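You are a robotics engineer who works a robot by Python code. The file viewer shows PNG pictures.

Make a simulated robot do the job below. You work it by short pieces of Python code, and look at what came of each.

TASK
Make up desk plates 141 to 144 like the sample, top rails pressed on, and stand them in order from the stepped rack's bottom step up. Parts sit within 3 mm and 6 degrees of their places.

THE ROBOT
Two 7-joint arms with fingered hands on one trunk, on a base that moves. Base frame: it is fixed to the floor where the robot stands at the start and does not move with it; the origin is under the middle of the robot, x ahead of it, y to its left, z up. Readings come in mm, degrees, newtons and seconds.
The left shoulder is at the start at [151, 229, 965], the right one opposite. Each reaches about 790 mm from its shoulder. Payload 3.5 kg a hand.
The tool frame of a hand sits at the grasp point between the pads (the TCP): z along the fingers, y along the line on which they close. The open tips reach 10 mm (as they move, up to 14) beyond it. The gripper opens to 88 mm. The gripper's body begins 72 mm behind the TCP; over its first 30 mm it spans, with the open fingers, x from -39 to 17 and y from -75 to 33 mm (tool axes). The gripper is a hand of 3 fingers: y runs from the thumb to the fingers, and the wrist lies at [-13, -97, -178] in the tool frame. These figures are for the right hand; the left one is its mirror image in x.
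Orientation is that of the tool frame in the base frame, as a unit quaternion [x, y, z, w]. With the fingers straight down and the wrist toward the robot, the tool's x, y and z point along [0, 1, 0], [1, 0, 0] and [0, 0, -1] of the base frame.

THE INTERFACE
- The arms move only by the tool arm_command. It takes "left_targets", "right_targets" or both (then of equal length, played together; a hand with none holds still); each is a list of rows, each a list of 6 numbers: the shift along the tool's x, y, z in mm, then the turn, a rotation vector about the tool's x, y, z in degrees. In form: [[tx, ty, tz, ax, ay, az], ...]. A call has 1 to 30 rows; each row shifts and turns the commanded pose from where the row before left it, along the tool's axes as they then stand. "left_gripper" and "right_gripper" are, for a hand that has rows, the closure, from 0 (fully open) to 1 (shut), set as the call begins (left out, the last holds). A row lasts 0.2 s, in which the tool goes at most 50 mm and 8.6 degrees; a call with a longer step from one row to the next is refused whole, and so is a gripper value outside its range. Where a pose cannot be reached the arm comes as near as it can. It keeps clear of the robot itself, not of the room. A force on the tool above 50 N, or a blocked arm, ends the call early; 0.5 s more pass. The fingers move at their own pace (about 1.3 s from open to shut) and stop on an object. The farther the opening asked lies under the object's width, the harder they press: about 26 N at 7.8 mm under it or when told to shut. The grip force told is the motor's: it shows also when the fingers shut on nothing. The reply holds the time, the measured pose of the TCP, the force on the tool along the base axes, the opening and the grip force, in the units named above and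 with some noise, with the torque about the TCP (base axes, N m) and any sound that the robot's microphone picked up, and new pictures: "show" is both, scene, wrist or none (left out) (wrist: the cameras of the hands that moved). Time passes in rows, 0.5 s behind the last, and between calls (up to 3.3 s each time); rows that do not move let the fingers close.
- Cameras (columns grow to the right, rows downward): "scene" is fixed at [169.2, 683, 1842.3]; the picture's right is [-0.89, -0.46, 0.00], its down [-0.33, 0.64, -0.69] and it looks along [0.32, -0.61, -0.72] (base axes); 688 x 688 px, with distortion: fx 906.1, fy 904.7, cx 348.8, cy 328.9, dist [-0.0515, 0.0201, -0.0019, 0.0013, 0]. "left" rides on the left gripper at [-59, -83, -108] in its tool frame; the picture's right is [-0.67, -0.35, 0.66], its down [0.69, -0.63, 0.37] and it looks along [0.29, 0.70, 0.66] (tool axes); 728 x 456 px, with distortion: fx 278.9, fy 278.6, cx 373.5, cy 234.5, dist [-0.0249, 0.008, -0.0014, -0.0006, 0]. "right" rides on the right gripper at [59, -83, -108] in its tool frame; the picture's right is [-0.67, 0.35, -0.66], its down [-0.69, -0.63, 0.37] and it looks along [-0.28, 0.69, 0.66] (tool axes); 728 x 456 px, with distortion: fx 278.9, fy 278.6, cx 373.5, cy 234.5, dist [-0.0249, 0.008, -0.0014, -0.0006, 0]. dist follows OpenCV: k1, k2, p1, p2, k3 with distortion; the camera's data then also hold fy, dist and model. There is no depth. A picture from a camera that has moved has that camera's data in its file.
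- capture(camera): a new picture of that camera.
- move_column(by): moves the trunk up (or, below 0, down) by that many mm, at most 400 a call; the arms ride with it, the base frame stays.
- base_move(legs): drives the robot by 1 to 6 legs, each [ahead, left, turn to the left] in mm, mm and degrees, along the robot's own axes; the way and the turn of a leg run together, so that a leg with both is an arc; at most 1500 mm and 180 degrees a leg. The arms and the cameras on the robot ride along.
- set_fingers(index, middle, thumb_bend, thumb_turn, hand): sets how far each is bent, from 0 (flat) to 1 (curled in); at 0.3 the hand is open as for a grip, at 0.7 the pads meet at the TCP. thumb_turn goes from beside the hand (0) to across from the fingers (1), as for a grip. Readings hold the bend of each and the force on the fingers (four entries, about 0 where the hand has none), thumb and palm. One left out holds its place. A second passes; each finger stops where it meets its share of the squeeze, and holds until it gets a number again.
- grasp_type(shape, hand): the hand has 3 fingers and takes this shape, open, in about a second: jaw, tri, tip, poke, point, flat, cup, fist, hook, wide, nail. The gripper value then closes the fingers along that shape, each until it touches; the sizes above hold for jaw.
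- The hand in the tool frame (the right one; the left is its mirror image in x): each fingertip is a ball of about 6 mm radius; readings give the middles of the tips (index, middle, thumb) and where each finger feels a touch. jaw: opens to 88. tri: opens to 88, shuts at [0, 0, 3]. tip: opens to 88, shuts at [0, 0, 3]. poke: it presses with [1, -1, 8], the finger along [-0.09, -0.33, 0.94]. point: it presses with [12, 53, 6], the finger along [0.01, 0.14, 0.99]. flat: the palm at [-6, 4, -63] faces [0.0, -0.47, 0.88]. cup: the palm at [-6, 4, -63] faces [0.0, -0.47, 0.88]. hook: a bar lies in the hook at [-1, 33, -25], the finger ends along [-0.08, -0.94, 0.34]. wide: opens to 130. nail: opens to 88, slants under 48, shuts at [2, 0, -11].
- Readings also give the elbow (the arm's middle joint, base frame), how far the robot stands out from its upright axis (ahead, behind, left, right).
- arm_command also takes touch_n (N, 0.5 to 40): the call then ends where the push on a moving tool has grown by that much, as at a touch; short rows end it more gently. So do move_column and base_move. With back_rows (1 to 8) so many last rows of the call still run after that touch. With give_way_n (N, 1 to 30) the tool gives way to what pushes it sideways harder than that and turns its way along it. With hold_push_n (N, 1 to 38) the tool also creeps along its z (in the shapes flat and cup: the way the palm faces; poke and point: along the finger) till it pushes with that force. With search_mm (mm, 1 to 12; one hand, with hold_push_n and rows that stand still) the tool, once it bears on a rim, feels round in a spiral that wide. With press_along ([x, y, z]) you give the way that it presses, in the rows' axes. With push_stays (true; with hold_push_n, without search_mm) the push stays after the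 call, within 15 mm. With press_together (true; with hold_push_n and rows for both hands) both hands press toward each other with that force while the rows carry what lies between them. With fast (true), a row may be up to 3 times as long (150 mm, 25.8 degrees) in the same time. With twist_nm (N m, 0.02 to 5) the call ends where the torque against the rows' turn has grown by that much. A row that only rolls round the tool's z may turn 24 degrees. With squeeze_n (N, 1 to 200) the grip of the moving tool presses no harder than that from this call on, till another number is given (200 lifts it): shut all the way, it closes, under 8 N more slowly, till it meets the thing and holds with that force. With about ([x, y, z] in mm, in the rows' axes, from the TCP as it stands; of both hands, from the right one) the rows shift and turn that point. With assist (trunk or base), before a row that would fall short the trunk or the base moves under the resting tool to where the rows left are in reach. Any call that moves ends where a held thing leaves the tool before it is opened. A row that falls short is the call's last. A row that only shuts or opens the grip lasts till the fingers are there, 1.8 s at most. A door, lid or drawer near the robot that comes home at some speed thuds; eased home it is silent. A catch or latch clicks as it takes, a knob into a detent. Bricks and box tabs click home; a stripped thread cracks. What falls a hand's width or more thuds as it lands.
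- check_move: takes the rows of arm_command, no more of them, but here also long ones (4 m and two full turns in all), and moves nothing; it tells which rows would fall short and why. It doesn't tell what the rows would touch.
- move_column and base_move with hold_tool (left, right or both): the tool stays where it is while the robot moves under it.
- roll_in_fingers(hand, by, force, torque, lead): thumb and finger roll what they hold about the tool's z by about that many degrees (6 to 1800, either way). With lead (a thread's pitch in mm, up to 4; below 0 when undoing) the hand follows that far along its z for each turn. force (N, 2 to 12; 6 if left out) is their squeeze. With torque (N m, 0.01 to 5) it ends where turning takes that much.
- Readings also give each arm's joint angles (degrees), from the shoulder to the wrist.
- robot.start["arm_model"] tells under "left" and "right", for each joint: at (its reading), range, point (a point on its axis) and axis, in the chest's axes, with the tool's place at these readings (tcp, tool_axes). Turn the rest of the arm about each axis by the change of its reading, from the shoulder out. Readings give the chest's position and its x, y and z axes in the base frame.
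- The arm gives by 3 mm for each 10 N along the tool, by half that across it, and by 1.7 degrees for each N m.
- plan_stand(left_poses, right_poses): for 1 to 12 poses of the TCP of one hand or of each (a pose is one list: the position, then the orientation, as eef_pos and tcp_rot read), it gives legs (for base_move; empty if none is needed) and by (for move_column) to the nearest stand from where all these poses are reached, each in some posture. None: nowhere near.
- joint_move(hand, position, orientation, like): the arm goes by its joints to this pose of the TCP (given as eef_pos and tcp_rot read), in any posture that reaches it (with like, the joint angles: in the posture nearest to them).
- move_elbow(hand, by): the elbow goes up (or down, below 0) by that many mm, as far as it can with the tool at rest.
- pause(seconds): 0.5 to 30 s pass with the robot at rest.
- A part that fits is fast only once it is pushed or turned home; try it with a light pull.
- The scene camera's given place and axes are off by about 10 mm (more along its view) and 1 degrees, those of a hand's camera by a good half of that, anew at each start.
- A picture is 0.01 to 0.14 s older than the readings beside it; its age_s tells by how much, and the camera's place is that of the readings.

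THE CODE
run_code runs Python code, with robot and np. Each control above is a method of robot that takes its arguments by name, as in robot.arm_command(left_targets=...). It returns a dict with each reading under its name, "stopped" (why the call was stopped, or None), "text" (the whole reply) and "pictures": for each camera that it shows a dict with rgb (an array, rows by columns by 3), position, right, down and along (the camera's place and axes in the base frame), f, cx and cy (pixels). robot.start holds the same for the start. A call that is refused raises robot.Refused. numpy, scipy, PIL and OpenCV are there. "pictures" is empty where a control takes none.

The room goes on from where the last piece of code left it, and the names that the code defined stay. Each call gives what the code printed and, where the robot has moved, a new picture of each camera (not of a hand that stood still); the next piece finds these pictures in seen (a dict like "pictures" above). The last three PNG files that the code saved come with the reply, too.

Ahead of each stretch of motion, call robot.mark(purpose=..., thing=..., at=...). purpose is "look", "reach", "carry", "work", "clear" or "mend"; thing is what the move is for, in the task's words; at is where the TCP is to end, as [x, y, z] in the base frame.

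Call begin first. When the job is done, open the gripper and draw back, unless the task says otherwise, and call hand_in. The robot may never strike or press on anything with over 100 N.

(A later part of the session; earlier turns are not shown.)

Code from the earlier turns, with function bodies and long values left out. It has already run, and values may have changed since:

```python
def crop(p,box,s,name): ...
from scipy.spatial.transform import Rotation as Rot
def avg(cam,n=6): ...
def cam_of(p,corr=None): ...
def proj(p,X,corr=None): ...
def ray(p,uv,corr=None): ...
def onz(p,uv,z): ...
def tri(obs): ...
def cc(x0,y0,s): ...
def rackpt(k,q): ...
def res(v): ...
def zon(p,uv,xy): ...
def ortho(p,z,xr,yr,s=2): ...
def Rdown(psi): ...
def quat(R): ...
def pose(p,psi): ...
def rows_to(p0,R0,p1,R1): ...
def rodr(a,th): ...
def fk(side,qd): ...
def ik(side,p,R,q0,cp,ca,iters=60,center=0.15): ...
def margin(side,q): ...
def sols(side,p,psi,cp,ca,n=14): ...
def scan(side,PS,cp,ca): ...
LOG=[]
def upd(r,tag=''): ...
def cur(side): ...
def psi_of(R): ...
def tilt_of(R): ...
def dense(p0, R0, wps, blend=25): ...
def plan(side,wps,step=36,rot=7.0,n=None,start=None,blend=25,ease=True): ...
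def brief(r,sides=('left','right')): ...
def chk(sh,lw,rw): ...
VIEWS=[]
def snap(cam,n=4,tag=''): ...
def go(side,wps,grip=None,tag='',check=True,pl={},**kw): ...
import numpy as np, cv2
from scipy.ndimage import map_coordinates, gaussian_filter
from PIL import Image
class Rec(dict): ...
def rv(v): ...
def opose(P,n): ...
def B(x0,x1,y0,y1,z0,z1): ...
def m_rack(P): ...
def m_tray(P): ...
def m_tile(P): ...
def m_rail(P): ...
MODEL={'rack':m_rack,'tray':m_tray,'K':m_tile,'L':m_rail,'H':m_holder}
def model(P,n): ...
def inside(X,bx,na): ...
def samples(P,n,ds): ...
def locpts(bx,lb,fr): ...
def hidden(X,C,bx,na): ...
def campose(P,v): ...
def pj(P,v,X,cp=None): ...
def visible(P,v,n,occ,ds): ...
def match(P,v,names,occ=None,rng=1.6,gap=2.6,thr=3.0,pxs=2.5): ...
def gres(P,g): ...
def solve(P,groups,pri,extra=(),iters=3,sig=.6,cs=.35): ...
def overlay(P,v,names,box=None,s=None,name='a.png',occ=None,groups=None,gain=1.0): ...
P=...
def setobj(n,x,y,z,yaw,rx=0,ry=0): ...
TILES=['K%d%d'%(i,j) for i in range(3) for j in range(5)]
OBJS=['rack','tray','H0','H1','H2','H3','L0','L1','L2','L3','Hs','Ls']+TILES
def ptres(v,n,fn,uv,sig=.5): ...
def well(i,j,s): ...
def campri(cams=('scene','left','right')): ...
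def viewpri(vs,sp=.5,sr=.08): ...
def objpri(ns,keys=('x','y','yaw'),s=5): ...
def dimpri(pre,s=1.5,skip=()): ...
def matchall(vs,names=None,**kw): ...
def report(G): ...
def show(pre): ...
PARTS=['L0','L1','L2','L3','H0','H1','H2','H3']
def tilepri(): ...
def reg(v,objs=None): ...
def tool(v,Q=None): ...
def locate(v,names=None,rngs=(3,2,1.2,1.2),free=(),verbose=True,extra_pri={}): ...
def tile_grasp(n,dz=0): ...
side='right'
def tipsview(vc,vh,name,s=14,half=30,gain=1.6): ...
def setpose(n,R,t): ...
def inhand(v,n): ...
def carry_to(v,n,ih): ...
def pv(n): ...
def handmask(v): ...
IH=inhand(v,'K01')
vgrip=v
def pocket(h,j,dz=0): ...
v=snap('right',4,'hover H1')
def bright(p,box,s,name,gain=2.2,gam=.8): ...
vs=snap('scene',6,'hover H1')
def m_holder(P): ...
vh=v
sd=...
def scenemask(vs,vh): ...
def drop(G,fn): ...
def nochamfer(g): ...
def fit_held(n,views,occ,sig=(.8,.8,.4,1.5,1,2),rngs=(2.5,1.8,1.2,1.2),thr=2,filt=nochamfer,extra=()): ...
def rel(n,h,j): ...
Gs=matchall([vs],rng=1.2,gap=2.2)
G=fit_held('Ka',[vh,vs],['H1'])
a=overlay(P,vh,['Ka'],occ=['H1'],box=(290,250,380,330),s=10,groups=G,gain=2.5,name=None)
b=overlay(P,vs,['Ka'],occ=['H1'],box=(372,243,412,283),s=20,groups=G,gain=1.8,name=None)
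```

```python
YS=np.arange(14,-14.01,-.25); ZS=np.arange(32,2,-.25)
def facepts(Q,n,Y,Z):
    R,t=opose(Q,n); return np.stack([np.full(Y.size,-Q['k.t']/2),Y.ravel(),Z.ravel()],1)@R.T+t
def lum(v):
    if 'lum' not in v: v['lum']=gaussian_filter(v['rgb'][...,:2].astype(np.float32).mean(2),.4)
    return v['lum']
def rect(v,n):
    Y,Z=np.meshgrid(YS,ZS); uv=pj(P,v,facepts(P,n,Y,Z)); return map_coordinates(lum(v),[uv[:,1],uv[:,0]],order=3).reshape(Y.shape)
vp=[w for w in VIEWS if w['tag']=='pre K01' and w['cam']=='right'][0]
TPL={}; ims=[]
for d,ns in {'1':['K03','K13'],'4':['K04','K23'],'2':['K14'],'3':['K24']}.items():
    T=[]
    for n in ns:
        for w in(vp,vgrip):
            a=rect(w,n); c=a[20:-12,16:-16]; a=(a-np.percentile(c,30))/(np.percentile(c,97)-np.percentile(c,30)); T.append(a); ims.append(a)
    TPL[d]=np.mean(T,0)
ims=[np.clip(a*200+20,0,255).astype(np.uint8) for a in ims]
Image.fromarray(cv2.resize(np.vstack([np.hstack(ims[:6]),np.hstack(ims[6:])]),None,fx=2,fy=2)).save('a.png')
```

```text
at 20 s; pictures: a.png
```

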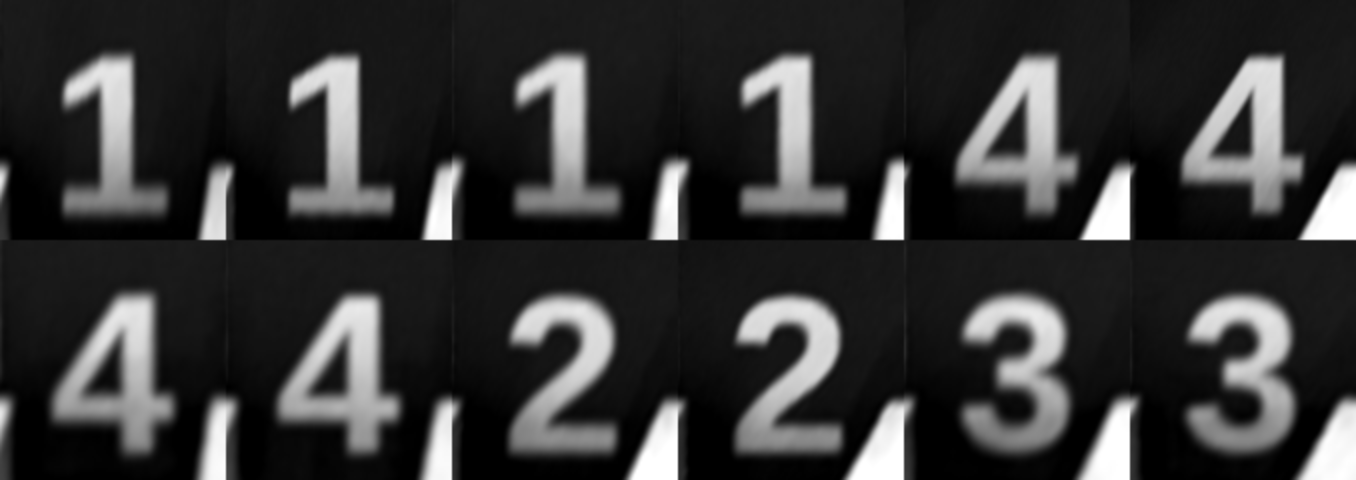

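```python
from scipy.ndimage import maximum_filter1d
DIG={}; TPN={}
for d,T in TPL.items():
    T=T.copy(); T[:,np.abs(YS)>8.6]=0; T[ZS>27]=0; T[ZS<3.8]=0
    rowmax=gaussian_filter(maximum_filter1d(T.max(1),15),3); Tn=np.clip(T/np.maximum(rowmax,.3)[:,None],-.1,1.1); TPN[d]=Tn
    big=cv2.resize(Tn.astype(np.float32),None,fx=8,fy=8,interpolation=cv2.INTER_CUBIC)
    cs,_=cv2.findContours((big>.48).astype(np.uint8),cv2.RETR_LIST,cv2.CHAIN_APPROX_NONE); pts=[]
    gy,gx=np.gradient(gaussian_filter(big,6))
    for c in cs:
        if len(c)<60: continue
        for u,w in c[::22,0]:
            n_=np.array([-gx[w,u],-gy[w,u]]); n_/=np.linalg.norm(n_)   # toward bright, in (y,z)
            pts.append([YS[0]-.25*((u+.5)/8-.5)-n_[0]*.015,ZS[0]-.25*((w+.5)/8-.5)-n_[1]*.015,n_[0],n_[1]])
    DIG[d]=np.array(pts)
def digit_groups(v,n,d,rg=1.2):
    D=DIG[d]; uv=pj(P,v,facepts(P,n,D[:,0],D[:,1])); tn=pj(P,v,facepts(P,n,D[:,0]-D[:,3]*.1,D[:,1]+D[:,2]*.1))-uv; tn/=np.linalg.norm(tn,axis=1)[:,None]
    nb=pj(P,v,facepts(P,n,D[:,0]+D[:,2]*.1,D[:,1]+D[:,3]*.1))-uv; nr=np.stack([-tn[:,1],tn[:,0]],1); nr*=np.sign((nr*nb).sum(1))[:,None]
    ss=np.arange(-rg-.5,rg+.51,.125); Q=uv[:,None]+ss[None,:,None]*nr[:,None]; pr=map_coordinates(lum(v),[Q[...,1],Q[...,0]],order=1)
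    g=gaussian_filter(pr[:,8:]-pr[:,:-8],(0,2),mode='nearest'); s2=ss[4:-4]; k=g.argmax(1); ok=(k>0)&(k<len(s2)-1); k=np.clip(k,1,len(s2)-2); ii=np.arange(len(k))
    g0,g1,g2=g[ii,k-1],g[ii,k],g[ii,k+1]; off=s2[k]+.0625*(g0-g2)/np.minimum(g0-2*g1+g2,-1e-6)
    ok&=~v['mask'][uv[:,1].round().astype(int),uv[:,0].round().astype(int)]; ok&=g1>.4*np.percentile(g1[ok],70) if ok.any() else ok
    m=(uv+off[:,None]*nr)[ok]; D=D[ok]; nr=nr[ok]
    fr=np.stack([np.zeros(len(D)),D[:,0]/P['k.w']+.5,D[:,1]/P['k.h']],1)
    return [dict(v=v,n=n,lb=np.zeros((len(D),3),int),fr=fr,ax=np.zeros(len(D),int),nr=nr,m=m,w=np.full(len(D),.8))] if len(D) else []
def coarse_tile(v,n,d):
    R0,t0=opose(P,n); piv=t0+R0@[0,0,P['k.h']-6]; Y,Z=np.meshgrid(YS[20:-20:3],ZS[16::3]); T=TPN[d][16::3,20:-20:3].ravel(); best=[]
    for a in np.arange(-16,16.1,1):
        for b in np.arange(-8,8.1,1):
            R=R0@rv([b,a,0]); X=np.stack([np.full(Y.size,-2),Y.ravel(),Z.ravel()-(P['k.h']-6)],1)@R.T+piv; uv=pj(P,v,X)
            ok=~v['mask'][uv[:,1].round().astype(int),uv[:,0].round().astype(int)]
            I=map_coordinates(lum(v),[uv[ok,1],uv[ok,0]],order=1); best.append((np.corrcoef(I,T[ok])[0,1],a,b))
    c,a,b=max(best); R=R0@rv([b,a,0]); setpose(n,R,piv-R@[0,0,P['k.h']-6]); print('coarse ncc %.2f pitch %d roll %d'%(c,a,b))
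def fit_tile(n,d,vh,vs,occ,ih,coarse=True,sp=(.4,.8,.35)):
    carry_to(vh,n,ih); gp=ih[1]+ih[0]@[0,0,P['k.h']-6]
    if coarse: coarse_tile(vh,n,d)
    def pin(Q):
        p,R=tool(vh,Q); Ro,to=opose(Q,n); return (R.T@(to+Ro@[0,0,Q['k.h']-6]-p)-gp)/np.array(sp)
    k0=pv(n).copy(); keys=['x','y','z','yaw','rx','ry']; sig=(5,5,5,2.5,3,5)
    for rg in(2,1.5,1.2,1.0):
        G=match(P,vh,[n],occ=occ,rng=rg,gap=max(2.0,rg+.6),thr=2,pxs=1.5)
        G=drop(G,lambda g:nochamfer(g)&~((g['ax']==1)&(g['fr'][:,2]<.01)&(rg>1.3)))
        if vs is not None: G+=drop(match(P,vs,[n],occ=occ,rng=min(rg,1.3),gap=.3,thr=8,pxs=1.0),lambda g:nochamfer(g)&silh(g))
        G+=digit_groups(vh,n,d,min(rg,1.5))
        sd=solve(P,G,{n+'.'+k:(k0[i],sig[i]) for i,k in enumerate(keys)},[pin],cs=max(.3,rg/3),sig=.4)
    ih2=inhand(vh,n)
    print(n,pv(n),'sd',np.array(list(sd.values())),[(g['v']['cam'],len(g['m']),round(float(np.median(np.abs(gres(P,g)))),2)) for g in G],'pin',pin(P)*sp,'inhand',ih2[1],Rot.from_matrix(Rdown(0)@ih2[0]).as_rotvec(degrees=True)); return G
def silh(g):
    R,t=opose(P,g['n']); C=R.T@(campose(P,g['v'])[1]-t); bx,na=model(P,g['n']); X=locpts(bx,g['lb'],g['fr']); D=C-X; s=np.sign(g['fr']-.5)*np.sign(D); ii=np.arange(len(X))
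    return s[ii,(g['ax']+1)%3]*s[ii,(g['ax']+2)%3]<0
def show_tile(n,vh,vs,G,occ,name='a.png'):
    c=opose(P,n)[1]+[0,0,14]; u=pj(P,vh,c[None])[0].astype(int); ims=[overlay(P,vh,[n]+occ,occ=occ,box=(u[0]-45,u[1]-40,u[0]+45,u[1]+40),s=10,groups=G,gain=2.5,name=None)]
    if vs is not None:
        u=pj(P,vs,c[None])[0].astype(int); ims.append(overlay(P,vs,[n],occ=occ,box=(u[0]-20,u[1]-20,u[0]+20,u[1]+20),s=20,groups=G,gain=1.8,name=None))
    Image.fromarray(np.hstack(ims)).save(name)
# the tile in the tray's slot, at the grip, with the refined cameras
Rt,tt_=opose(P,'K01'); setpose('Ka',Rt,tt_); vgrip['mask']=handmask(vgrip)
G=fit_tile('Ka','1',vgrip,None,['tray'],inhand(vgrip,'Ka'),coarse=False,sp=(.3,1,.15)); IH=inhand(vgrip,'Ka')
G=fit_tile('Ka','1',vh,None,['H1'],IH); print(rel('Ka','H1',1))
G=fit_tile('Ka','1',vh,vs,['H1'],IH); print(rel('Ka','H1',1)); show_tile('Ka',vh,vs,G,['H1'])
```

```text
Ka [529.97  62.9    5.05  -3.53   0.06   0.73] sd [0.1  0.12 0.14 0.5  0.22 0.26] [('right', 82, 0.11), ('right', 65, 0.13)] pin [-0.3   0.72 -0.04] inhand [-0.65 -2.01 35.87] [ 0.05  0.96 -1.71]
coarse ncc 0.97 pitch 5 roll 2
Ka [ 583.65 -290.26   52.87   85.34    1.3     4.15] sd [0.13 0.15 0.28 0.32 0.18 0.18] [('right', 100, 0.12), ('right', 73, 0.23)] pin [ 0.41 -0.44 -0.04] inhand [ 0.49 -4.54 35.72] [ 1.22  4.61 -2.49]
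(array([-2.66,  0.37, 19.84]), array([ 1.39,  4.12, -2.5 ]))
coarse ncc 0.97 pitch 5 roll 2
Ka [ 583.42 -290.55   53.42   85.57    1.37    4.04] sd [0.09 0.08 0.14 0.29 0.18 0.16] [('right', 100, 0.13), ('scene', 34, 0.24), ('right', 74, 0.21)] pin [ 0.6  -0.8  -0.59] inhand [ 0.71 -4.84 35.17] [ 1.29  4.5  -2.26]
(array([-2.96,  0.59, 20.38]), array([ 1.45,  4.01, -2.28]))
at 20 s; pictures: a.png
```

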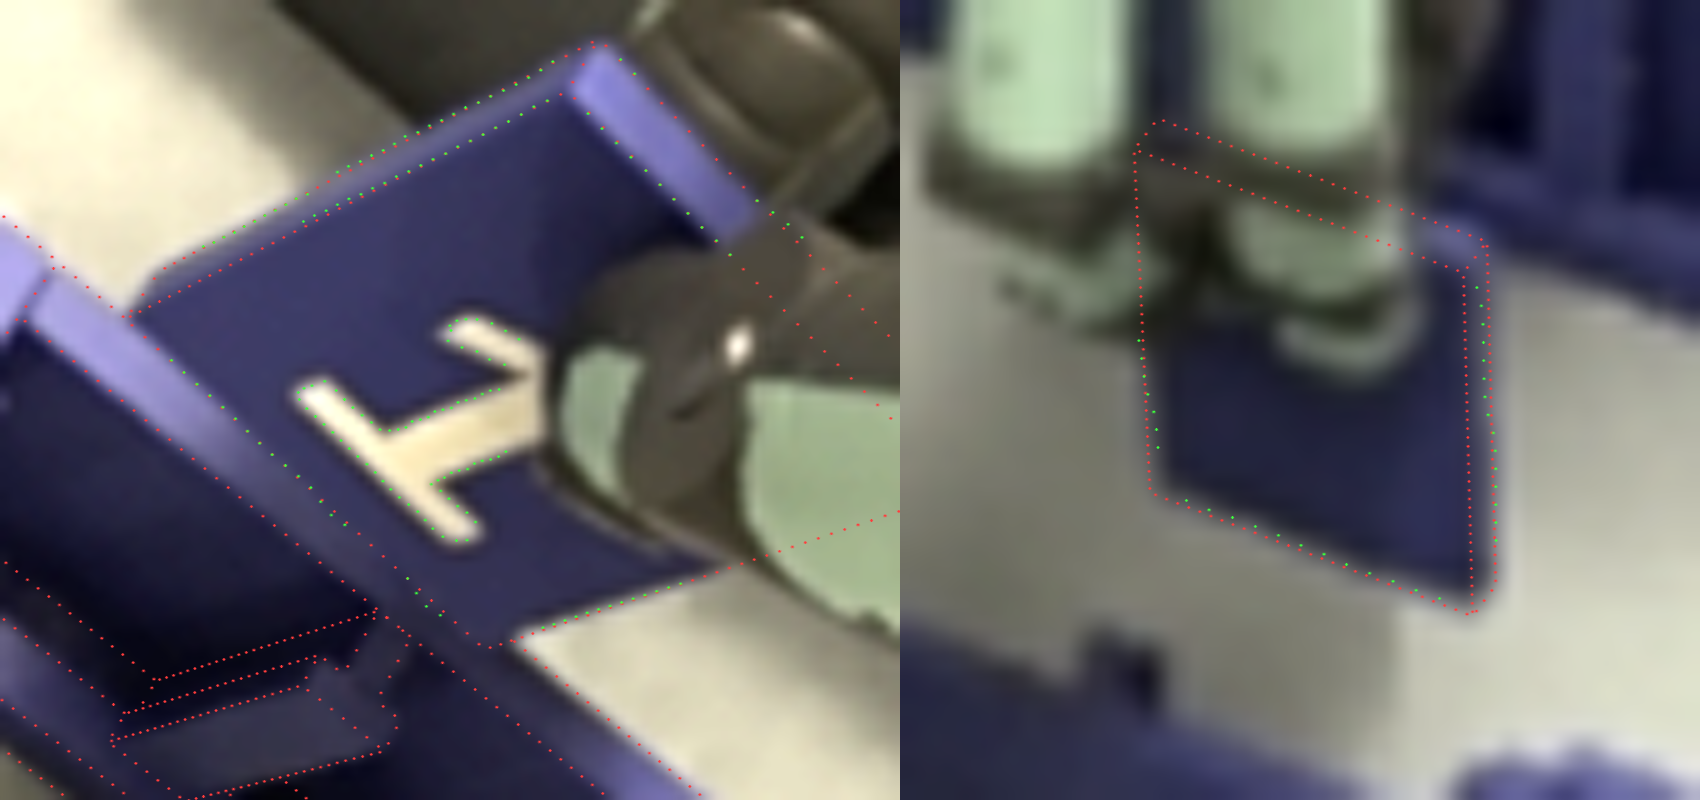

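```python
G=fit_tile('Ka','1',vh,None,['H1'],IH); IH=inhand(vh,'Ka')
def tool_for(Ro,to,ih):
    R=Ro@ih[0].T; return to-R@ih[1],R
pk,Rh=pocket('H1',1,4); pt,Rt=tool_for(Rh,pk,IH); pm,Rm=tool_for(Rh,pk+[0,0,8],IH)
r=go(side,[(pm,Rt,4),(pt,Rt)],pl=dict(start=tool(vh),step=6,rot=2.5))
def observe(side,tag,objs,free=(),scene=True,n=6):
    v=snap(side,n,tag); reg(v,objs); G=locate(v,free=free)
    vs=None
    if scene:
        vs=snap('scene',4,tag); reg(vs,[]); vs['mask']=scenemask(vs,v)
    return v,vs
OBJS.remove('K01')
vh,vs=observe(side,'mouth H1',OBJS,free=['H1']); print(pv('H1'))
G=fit_tile('Ka','1',vh,vs,['H1'],IH); print(rel('Ka','H1',1))
G=fit_tile('Ka','1',vh,None,['H1'],IH); print(rel('Ka','H1',1)); show_tile('Ka',vh,vs,G,['H1'])
```

```text
coarse ncc 0.97 pitch 5 roll 2
Ka [ 583.65 -290.26   52.87   85.34    1.3     4.15] sd [0.13 0.15 0.28 0.32 0.18 0.18] [('right', 100, 0.12), ('right', 73, 0.23)] pin [ 0.41 -0.44 -0.04] inhand [ 0.49 -4.54 35.72] [ 1.22  4.61 -2.49]
t 21.6 stopped: None
right [ 584.1 -286.5  854.6] psi 90.05 tilt [ 4.24 -1.26] F [-0.8, -0.3, -0.4] gap 1.0 grip 12.2 elbow [401.4, -613.5, 1056.2] q [ 69.  78. -57. 118. 130. -61. -30.]
  >> right_touch [[4.4, 1.2, 3.2], [-8.5, -0.8, 3.3], [0.2, -3.6, 1.6]]
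  >> right joints allow a turn about the tool's z of [120.0, -80.0]
15 right mouth H1 1720 med 0.12 [-0.12  0.43  0.14  0.08 -0.08  0.02]
 tool [ 583.64 -286.36  854.97] psi 90.14 [ 4.37 -1.34]
[ 618.11 -288.86    0.     87.86    0.      0.  ]
coarse ncc 0.93 pitch -1 roll -1
Ka [ 584.49 -288.59   36.76   84.11   -0.82    0.82] sd [0.09 0.1  0.14 0.38 0.17 0.19] [('right', 90, 0.14), ('scene', 31, 0.21), ('right', 70, 0.2)] pin [-0.1   0.02 -0.63] inhand [-0.02 -4.92 35.06] [ 0.35  5.29 -5.94]
(array([-0.97, -0.36,  3.73]), array([-0.79,  0.85, -3.75]))
coarse ncc 0.93 pitch -1 roll -1
Ka [ 584.63 -288.37   36.43   84.03   -0.84    0.89] sd [0.14 0.17 0.26 0.41 0.18 0.2 ] [('right', 89, 0.13), ('right', 70, 0.2)] pin [-0.22  0.26 -0.28] inhand [-0.15 -4.72 35.41] [ 0.33  5.36 -6.01]
(array([-0.74, -0.49,  3.4 ]), array([-0.81,  0.92, -3.83]))
at 22 s; pictures: scene, right, a.png
```

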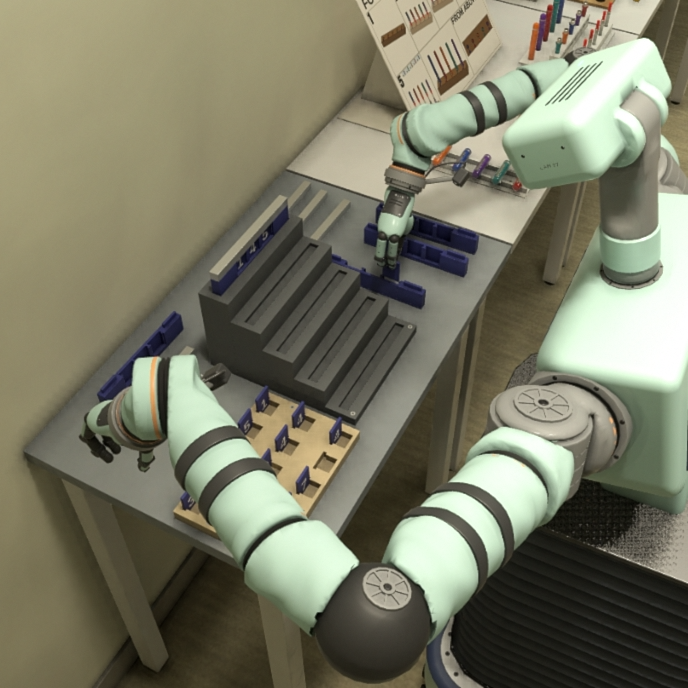

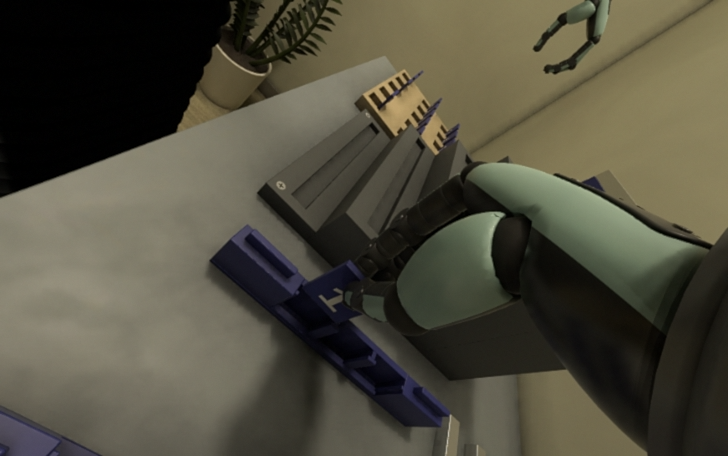

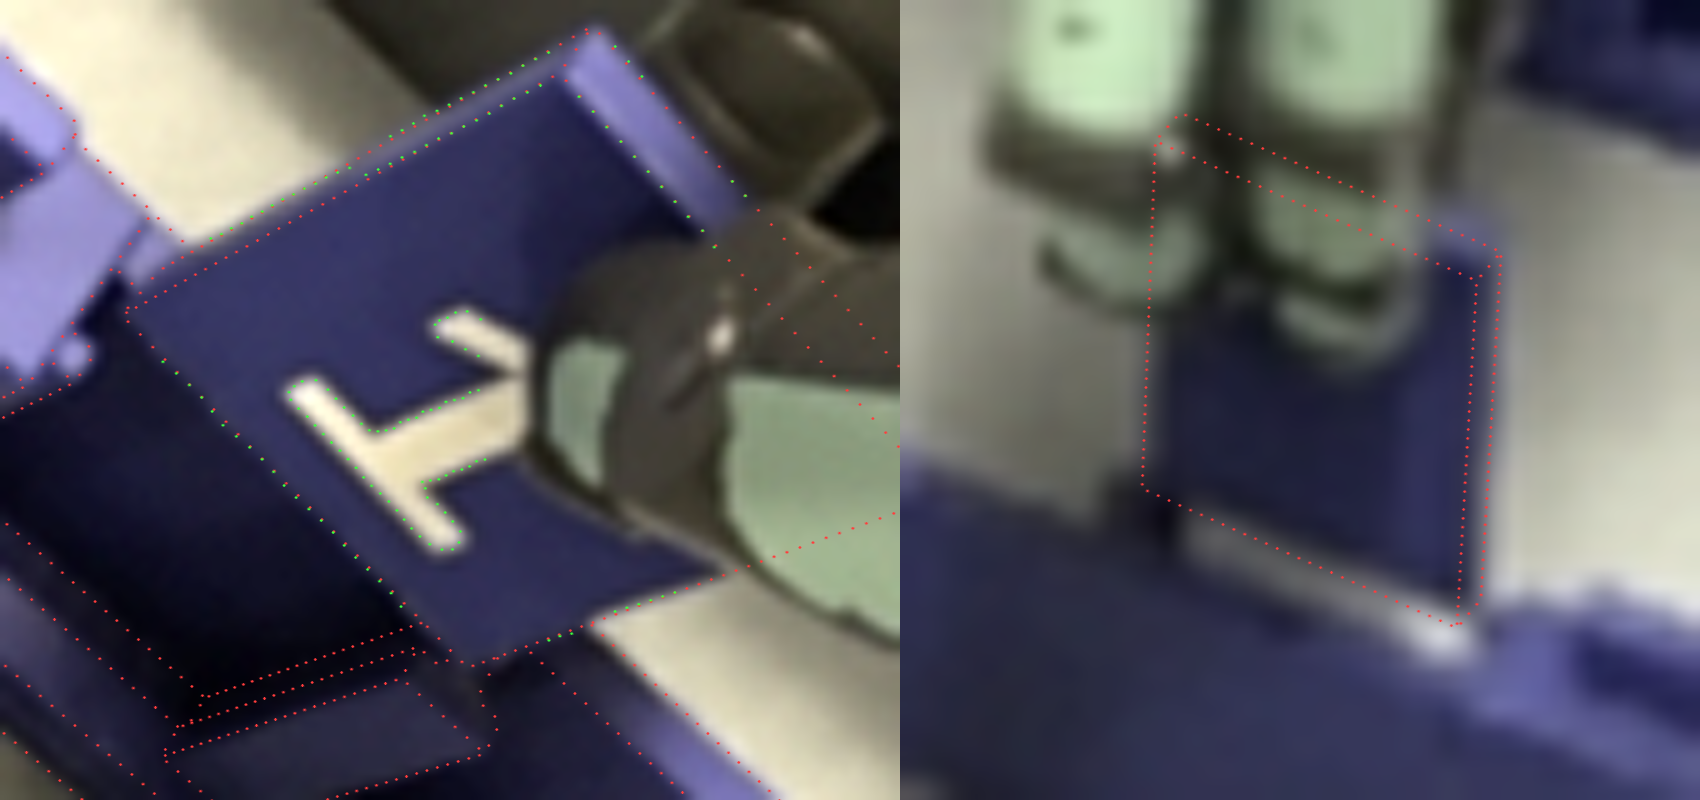

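```python
for tag,l in LOG[-4:]: print(l['clock'],l['right_bend'],l['right_finger forces'],l['right_fingertips'],l.get('right_touch'),l['right_finger_gap'])
a=bright(VIEWS[13],(290,245,390,335),8,None); b=bright(vh,(290,245,390,335),8,None)
Image.fromarray(np.hstack([a,b])).save('a.png')
a=bright(VIEWS[14],(360,225,415,290),14,None,1.7); b=bright(vs,(360,225,415,290),14,None,1.7)
Image.fromarray(np.hstack([a,b])).save('b.png')
```

```text
14.4 [0.57, 0.56, 0.57, 1.0] [0.1, 0.0, 0.1, 0.0, 0.1, 0.0] [[4.8, 21.2, 3.2], [-9.1, 21.2, 4.3], [0.2, -21.9, 2.5]] None 29.8
16.3 [0.71, 0.71, 0.68, 1.0] [4.9, 4.6, 0.0, 0.0, 9.6, 0.1] [[4.4, 3.9, 2.7], [-10.0, 3.4, 3.5], [0.2, -8.3, 2.7]] [[5.6, -1.0, 1.7], [-9.6, 0.7, 3.4], [0.2, -3.5, 1.9]] 0.9
20.3 [0.71, 0.71, 0.68, 1.0] [6.0, 4.7, 0.0, 0.1, 10.8, 0.0] [[6.0, 3.8, 3.4], [-8.1, 2.3, 2.6], [0.2, -8.3, 2.7]] [[6.4, -0.4, 2.9], [-8.8, -0.5, 2.7], [-0.3, -4.9, 1.7]] 0.9
21.6 [0.71, 0.71, 0.68, 1.0] [5.9, 4.6, 0.1, 0.0, 10.4, 0.1] [[4.1, 4.2, 3.2], [-8.1, 2.3, 2.6], [0.2, -8.3, 2.7]] [[4.4, 1.2, 3.2], [-8.5, -0.8, 3.3], [0.2, -3.6, 1.6]] 1.0
at 22 s; pictures: a.png, b.png
```

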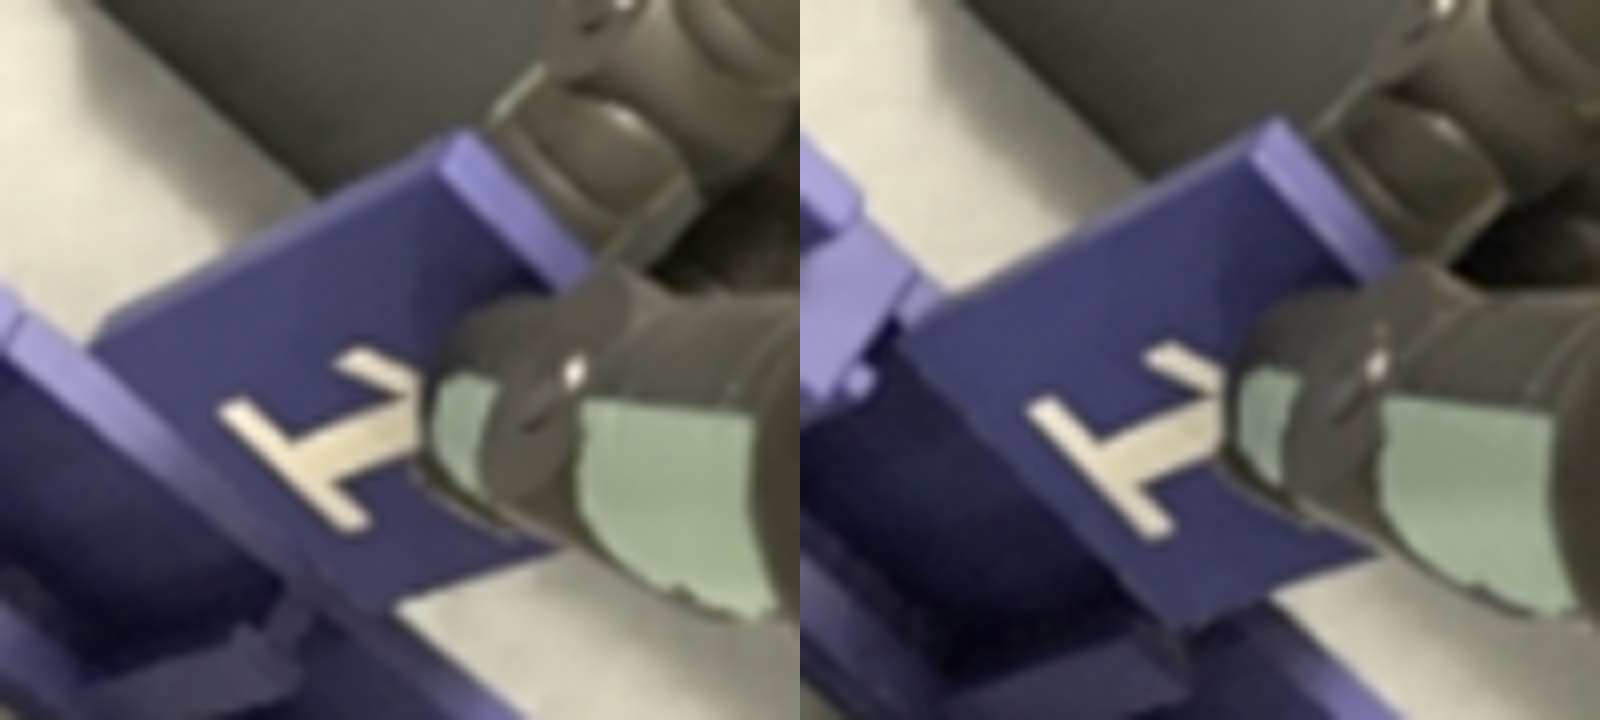

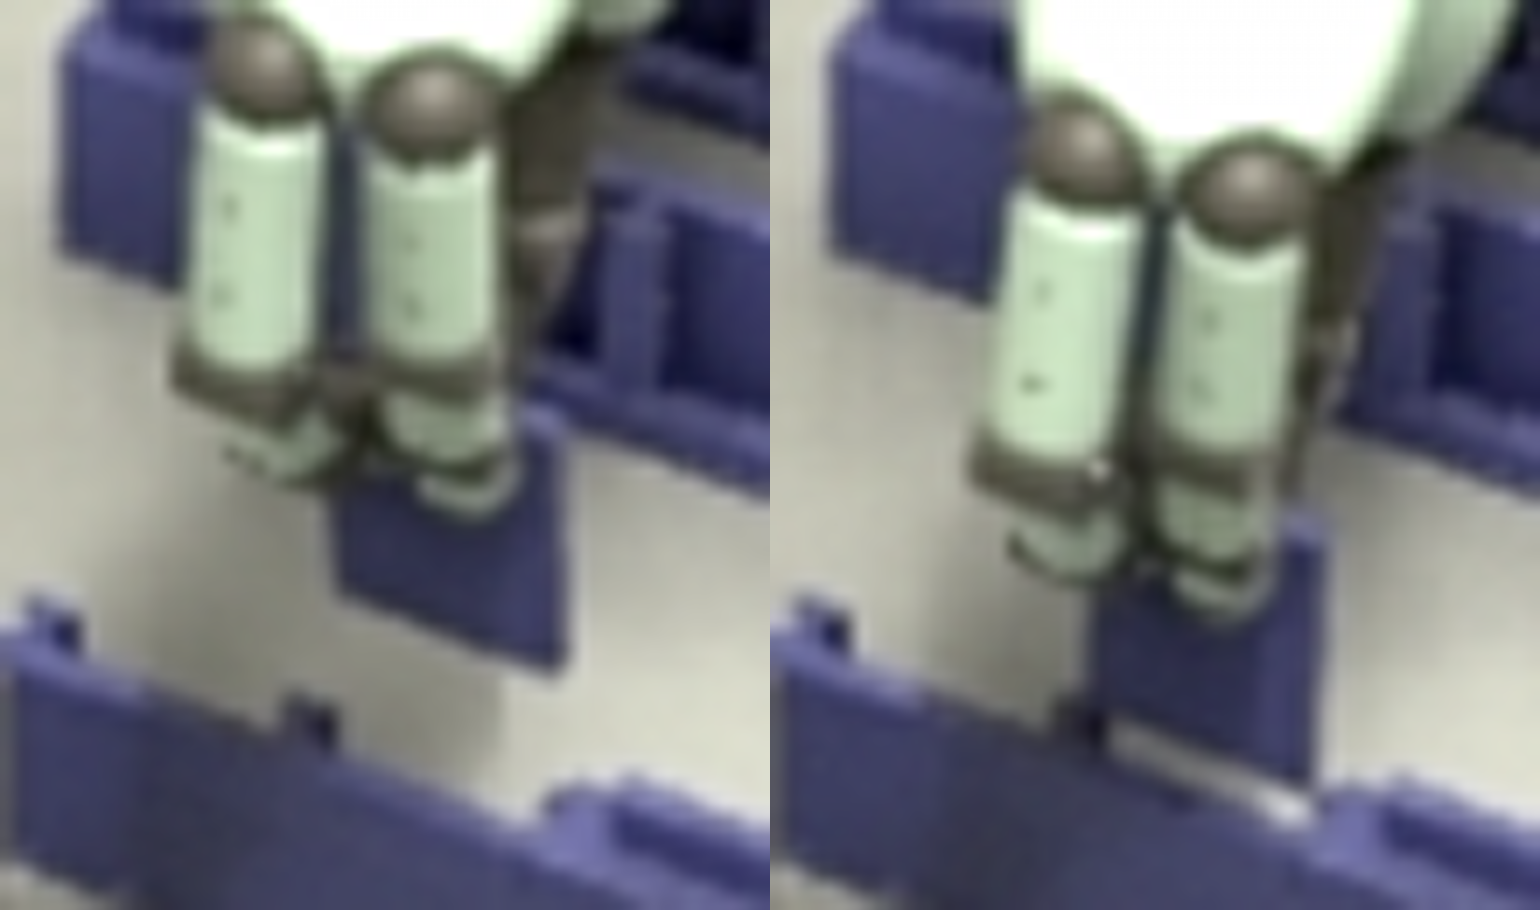

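```python
def nochamfer(g): return np.ones(len(g['m']),bool)
G=fit_tile('Ka','1',vh,None,['H1'],IH); IH=inhand(vh,'Ka'); print(rel('Ka','H1',1))
pk,Rh=pocket('H1',1,1.8); pt,Rt=tool_for(Rh,pk,IH); print('aim',pt,psi_of(Rt),tilt_of(Rt))
r=go(side,[(pt,Rt)],pl=dict(start=tool(vh),n=2)); print(r['right_fingertips'],r['right_finger forces'])
vh,vs=observe(side,'mouth2 H1',OBJS,free=['H1']); print(pv('H1'))
G=fit_tile('Ka','1',vh,None,['H1'],IH); print(rel('Ka','H1',1)); show_tile('Ka',vh,vs,G,['H1'])
```

```text
coarse ncc 0.93 pitch -1 roll -1
Ka [ 584.61 -288.38   36.44   84.05   -0.82    0.89] sd [0.13 0.17 0.26 0.38 0.18 0.19] [('right', 92, 0.13), ('right', 70, 0.21)] pin [-0.22  0.24 -0.29] inhand [-0.13 -4.73 35.4 ] [ 0.35  5.36 -5.99]
(array([-0.75, -0.47,  3.41]), array([-0.79,  0.92, -3.81]))
aim [ 583.55 -286.23  853.39] 93.88764986273749 [ 5.37 -0.27]
t 22.5 stopped: None
right [ 582.8 -285.9  852.3] psi 94.05 tilt [ 5.41 -0.38] F [0.5, 0.5, 0.6] gap 1.0 grip 12.0 elbow [405.0, -612.2, 1048.0] q [ 68.  77. -56. 115. 135. -64. -35.]
  >> right_touch [[4.1, 0.5, 3.6], [-8.8, -0.8, 3.6], [0.0, -4.1, 1.2]]
  >> right joints allow a turn about the tool's z of [130.0, -70.0]
[[4.1, 4.2, 3.2], [-8.1, 2.3, 2.6], [0.2, -8.3, 2.7]] [5.9, 4.5, 0.0, 0.1, 10.5, 0.0]
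17 right mouth2 H1 1574 med 0.15 [-0.07  0.98  0.66  0.04  0.01  0.02]
 tool [ 583.76 -285.35  854.11] psi 94.11 [ 5.5  -0.32]
[ 618.08 -288.85    0.     87.85    0.      0.  ]
coarse ncc 0.97 pitch 0 roll 0
Ka [ 584.36 -286.67   35.64   88.1    -0.01   -0.22] sd [0.12 0.18 0.26 0.38 0.17 0.2 ] [('right', 95, 0.14), ('right', 70, 0.21)] pin [ 0.03 -0.06 -0.1 ] inhand [-0.07 -4.74 35.3 ] [ 0.4   5.28 -5.97]
(array([ 0.93, -0.2 ,  2.61]), array([-0.01, -0.22,  0.25]))
at 22 s; pictures: scene, right, a.png
```

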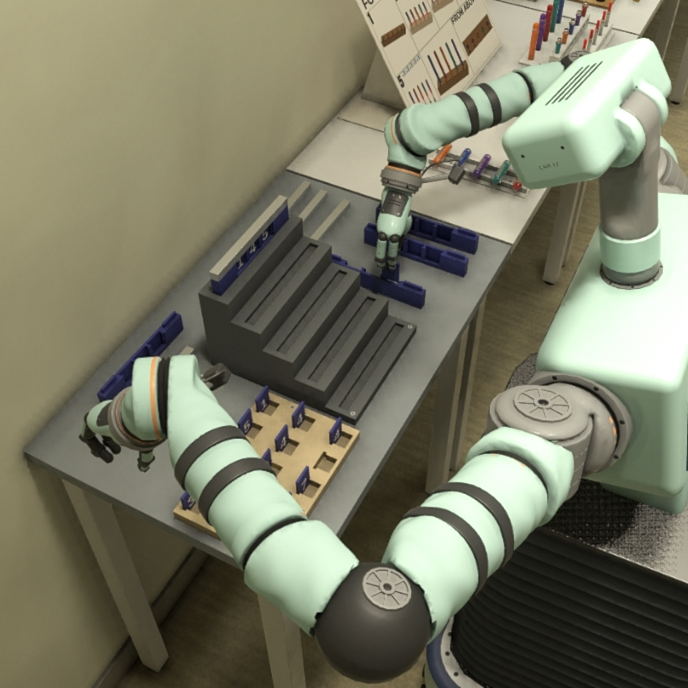

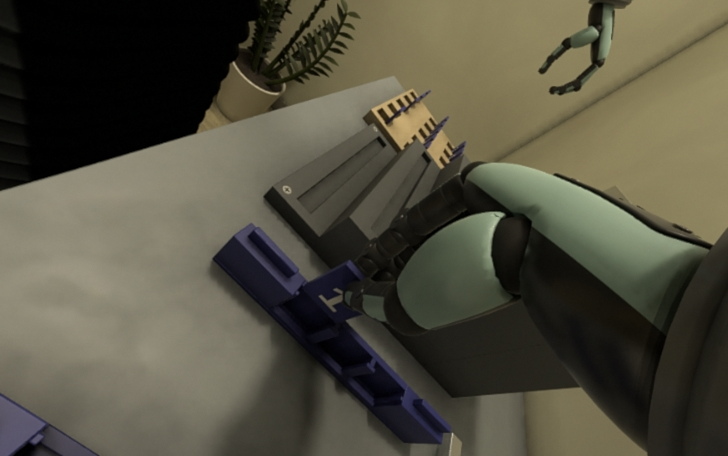

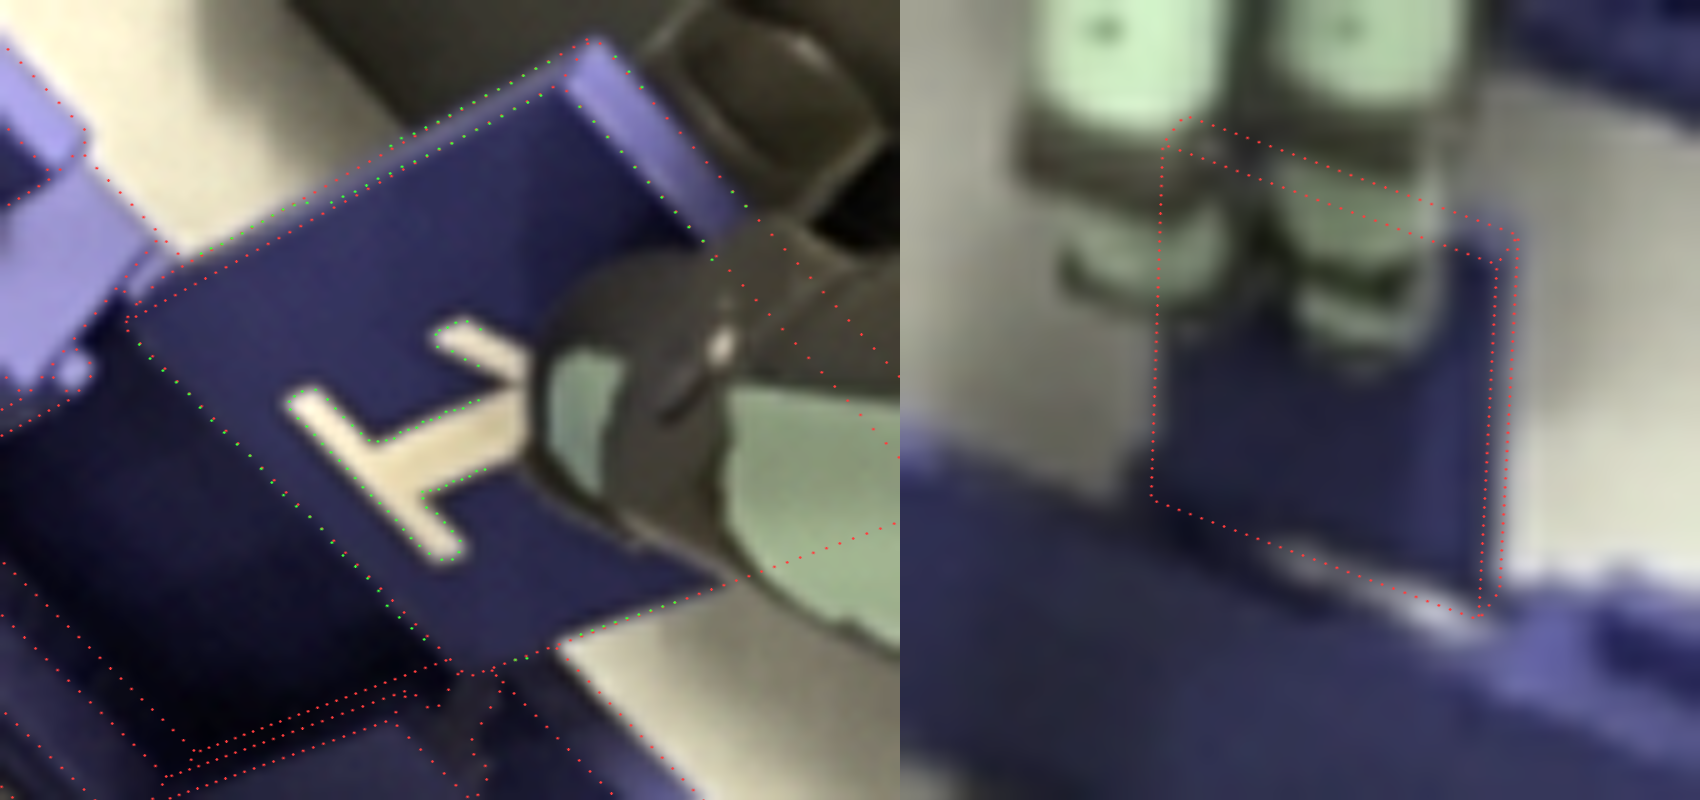

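```python
rs=[robot.capture(camera='right')['pictures']['right'] for i in range(3)]; print([q['age_s'] for q in rs],[q['position'] for q in rs])
vs['rgb']=avg('scene',12)['rgb']; vs.pop('sm',None)
def profile(v,n,pts,dirn=(0,1),L=4):
    R,t=opose(P,n); uv=pj(P,v,np.array(pts)@R.T+t); ss=np.arange(-L,L+.1,.5); d=np.array(dirn,float)
    Q=uv[:,None]+ss[None,:,None]*d
    return ss,np.stack([map_coordinates(v['rgb'][...,c].astype(float),[Q[...,1],Q[...,0]],order=3) for c in range(3)],2).mean(0)
ss,a=profile(vs,'Ka',[[-1.9,y,39] for y in(11.5,12,12.5)]); print(ss); print('tile top R',a[:,0].round()); print('tile top B-R',(a[:,2]-a[:,0]).round())
ss,a=profile(vs,'H1',[[-1.65,y,41.4] for y in range(64,84,2)]); print('tongue top R',a[:,0].round()); print('tongue B-R',(a[:,2]-a[:,0]).round())
ss,a=profile(vs,'Ka',[[1.9,y,0] for y in(5,7,9,11)]); print('tile bot R',a[:,0].round())
ss,a=profile(VIEWS[14],'H1',[[6.9,y,0] for y in range(50,84,2)]); print('holder bot R',a[:,0].round())
ss,a=profile(vs,'Ka',[[-1.9,14.7,z] for z in range(8,30,2)],(1,0)); print('tile side R',a[:,0].round())
ss,a=profile(vs,'Ka',[[1.9,-14.7,z] for z in range(6,14,1)],(1,0)); print('tile other side R',a[:,0].round())
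ss,a=profile(vs,'H1',[[-6.9,93.6,z] for z in range(8,28,2)],(1,0)); print('holder side R',a[:,0].round())
IH0=inhand(vh,'Ka')
G=fit_tile('Ka','1',vh,None,['H1'],IH0,coarse=False,sp=(3,3,3)); print(rel('Ka','H1',1))
carry_to(vh,'Ka',IH0)
overlay(P,vs,['Ka','H1'],occ=['H1','rack'],box=(372,245,428,300),s=22,gain=1.5);
```

```text
[0.042, 0.042, 0.042] [array([ 531.4, -384. ,  952.9]), array([ 531.4, -384. ,  952.9]), array([ 531.4, -384. ,  952.9])]
[-4.  -3.5 -3.  -2.5 -2.  -1.5 -1.  -0.5  0.   0.5  1.   1.5  2.   2.5  3.   3.5  4. ]
tile top R [64. 65. 66. 67. 66. 65. 62. 58. 54. 51. 46. 38. 29. 24. 25. 27. 27.]
tile top B-R [-5. -5. -4. -3. -1.  1.  4.  8. 12. 15. 16. 16. 16. 16. 15. 15. 15.]
tongue top R [129. 129. 129. 130. 130. 128. 119. 102.  83.  68.  58.  47.  37.  29.  25.  24.  23.]
tongue B-R [-11. -10.  -9.  -8.  -5.  -0.   6.  13.  20.  25.  28.  30.  30.  29.  27.  27.  26.]
tile bot R [25. 25. 25. 24. 23. 26. 36. 55. 74. 80. 70. 54. 43. 38. 36. 33. 31.]
holder bot R [24. 24. 23. 24. 24. 24. 28. 40. 58. 75. 86. 89. 90. 91. 92. 94. 96.]
tile side R [ 27.  27.  27.  27.  26.  28.  36.  52.  73.  89.  99. 102. 102. 102. 104. 106. 108.]
tile other side R [56. 57. 57. 58. 59. 59. 56. 52. 43. 32. 24. 20. 20. 20. 20. 20. 20.]
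holder side R [ 39.  41.  42.  43.  42.  40.  44.  59.  86. 113. 128. 131. 129. 127. 128. 128. 129.]
Ka [ 584.23 -286.92   36.03   88.34   -0.02   -0.33] sd [0.2  0.33 0.5  0.45 0.17 0.24] [('right', 94, 0.12), ('right', 70, 0.19)] pin [ 0.16 -0.27 -0.42] inhand [ 0.07 -4.95 34.89] [ 0.4   5.16 -5.73]
(array([ 0.67, -0.08,  3.  ]), array([-0.02, -0.33,  0.49]))
at 22 s; pictures: a.png
```

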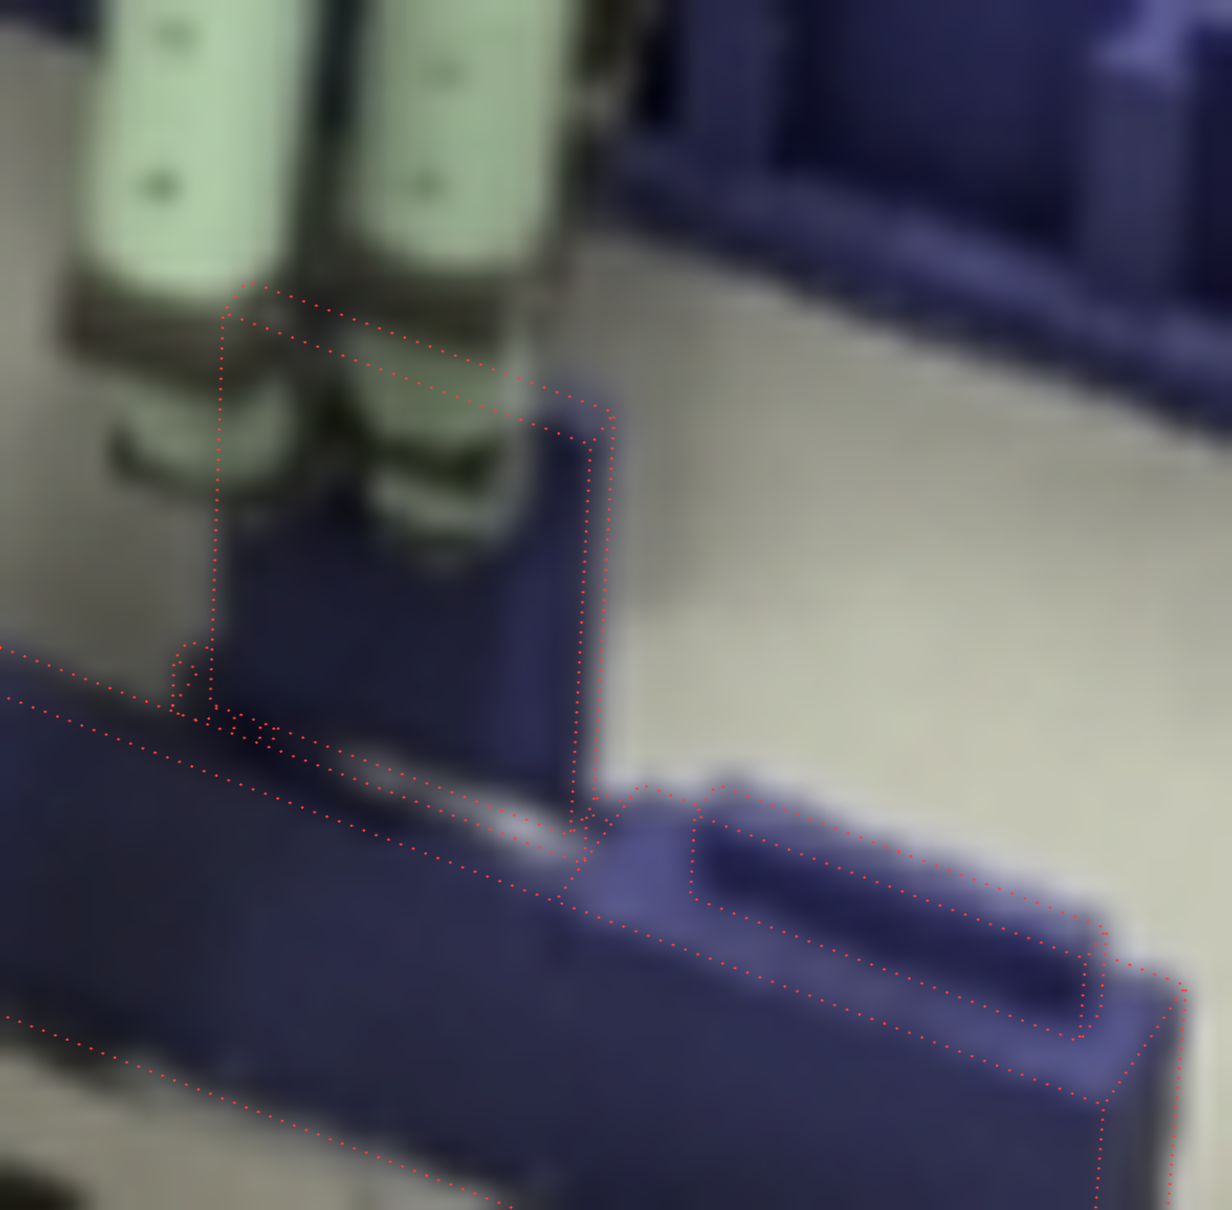

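```python
def rows_pts(p0,R0,pts,R1=None):
    rows=[]; p,R=np.array(p0),R0
    for q_ in pts:
        Rn=R if R1 is None else R1
        rows.append([float(a) for a in rows_to(p,R,q_,Rn)]); p,R=np.array(q_),Rn
    return rows
p0,R0=tool(vh); pk,Rh=pocket('H1',1); base=p0+Rh@[-.65,.05,-3.0]
zs=[2.2,1.4,.6,-.2,-1,-2,-3.5,-6,-10,-14,-18,-21,-23]
r=upd(robot.arm_command(right_targets=rows_pts(p0,R0,[base+[0,0,z] for z in zs]),touch_n=1.5)); brief(r,['right'])
vh,vs=observe(side,'in H1',OBJS,free=['H1']); print(pv('H1'))
G=fit_tile('Ka','1',vh,None,['H1'],IH0,coarse=False); print(rel('Ka','H1',1)); show_tile('Ka',vh,vs,G,['H1'])
```

```text
t 25.4 stopped: None
right [ 585.2 -286.8  827.1] psi 93.93 tilt [ 5.4  -0.27] F [-0.2, 1.3, -0.9] gap 0.7 grip 12.1 elbow [404.0, -609.0, 1033.7] q [ 65.  75. -57. 114. 132. -62. -37.]
  >> right_touch [[3.3, 1.6, 2.8], [-8.8, -1.7, 2.8], [-0.6, -4.6, 2.4]]
  >> right joints allow a turn about the tool's z of [130.0, -220.0]
19 right in H1 1620 med 0.17 [-0.25  0.94 -0.07  0.09 -0.03  0.06]
 tool [ 584.62 -286.47  827.17] psi 94.04 [ 5.49 -0.3 ]
[ 618.82 -288.91    0.     87.9     0.      0.  ]
Ka [ 585.32 -287.52    8.77   87.6     0.22   -1.04] sd [0.17 0.2  0.29 0.68 0.27 0.26] [('right', 47, 0.1), ('right', 68, 0.1)] pin [-0.19 -0.21 -0.08] inhand [-0.21 -4.47 35.26] [ 0.54  4.43 -6.42]
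(array([  0.17,  -0.44, -24.27]), array([ 0.22, -1.04, -0.3 ]))
at 25 s; pictures: scene, right, a.png
```

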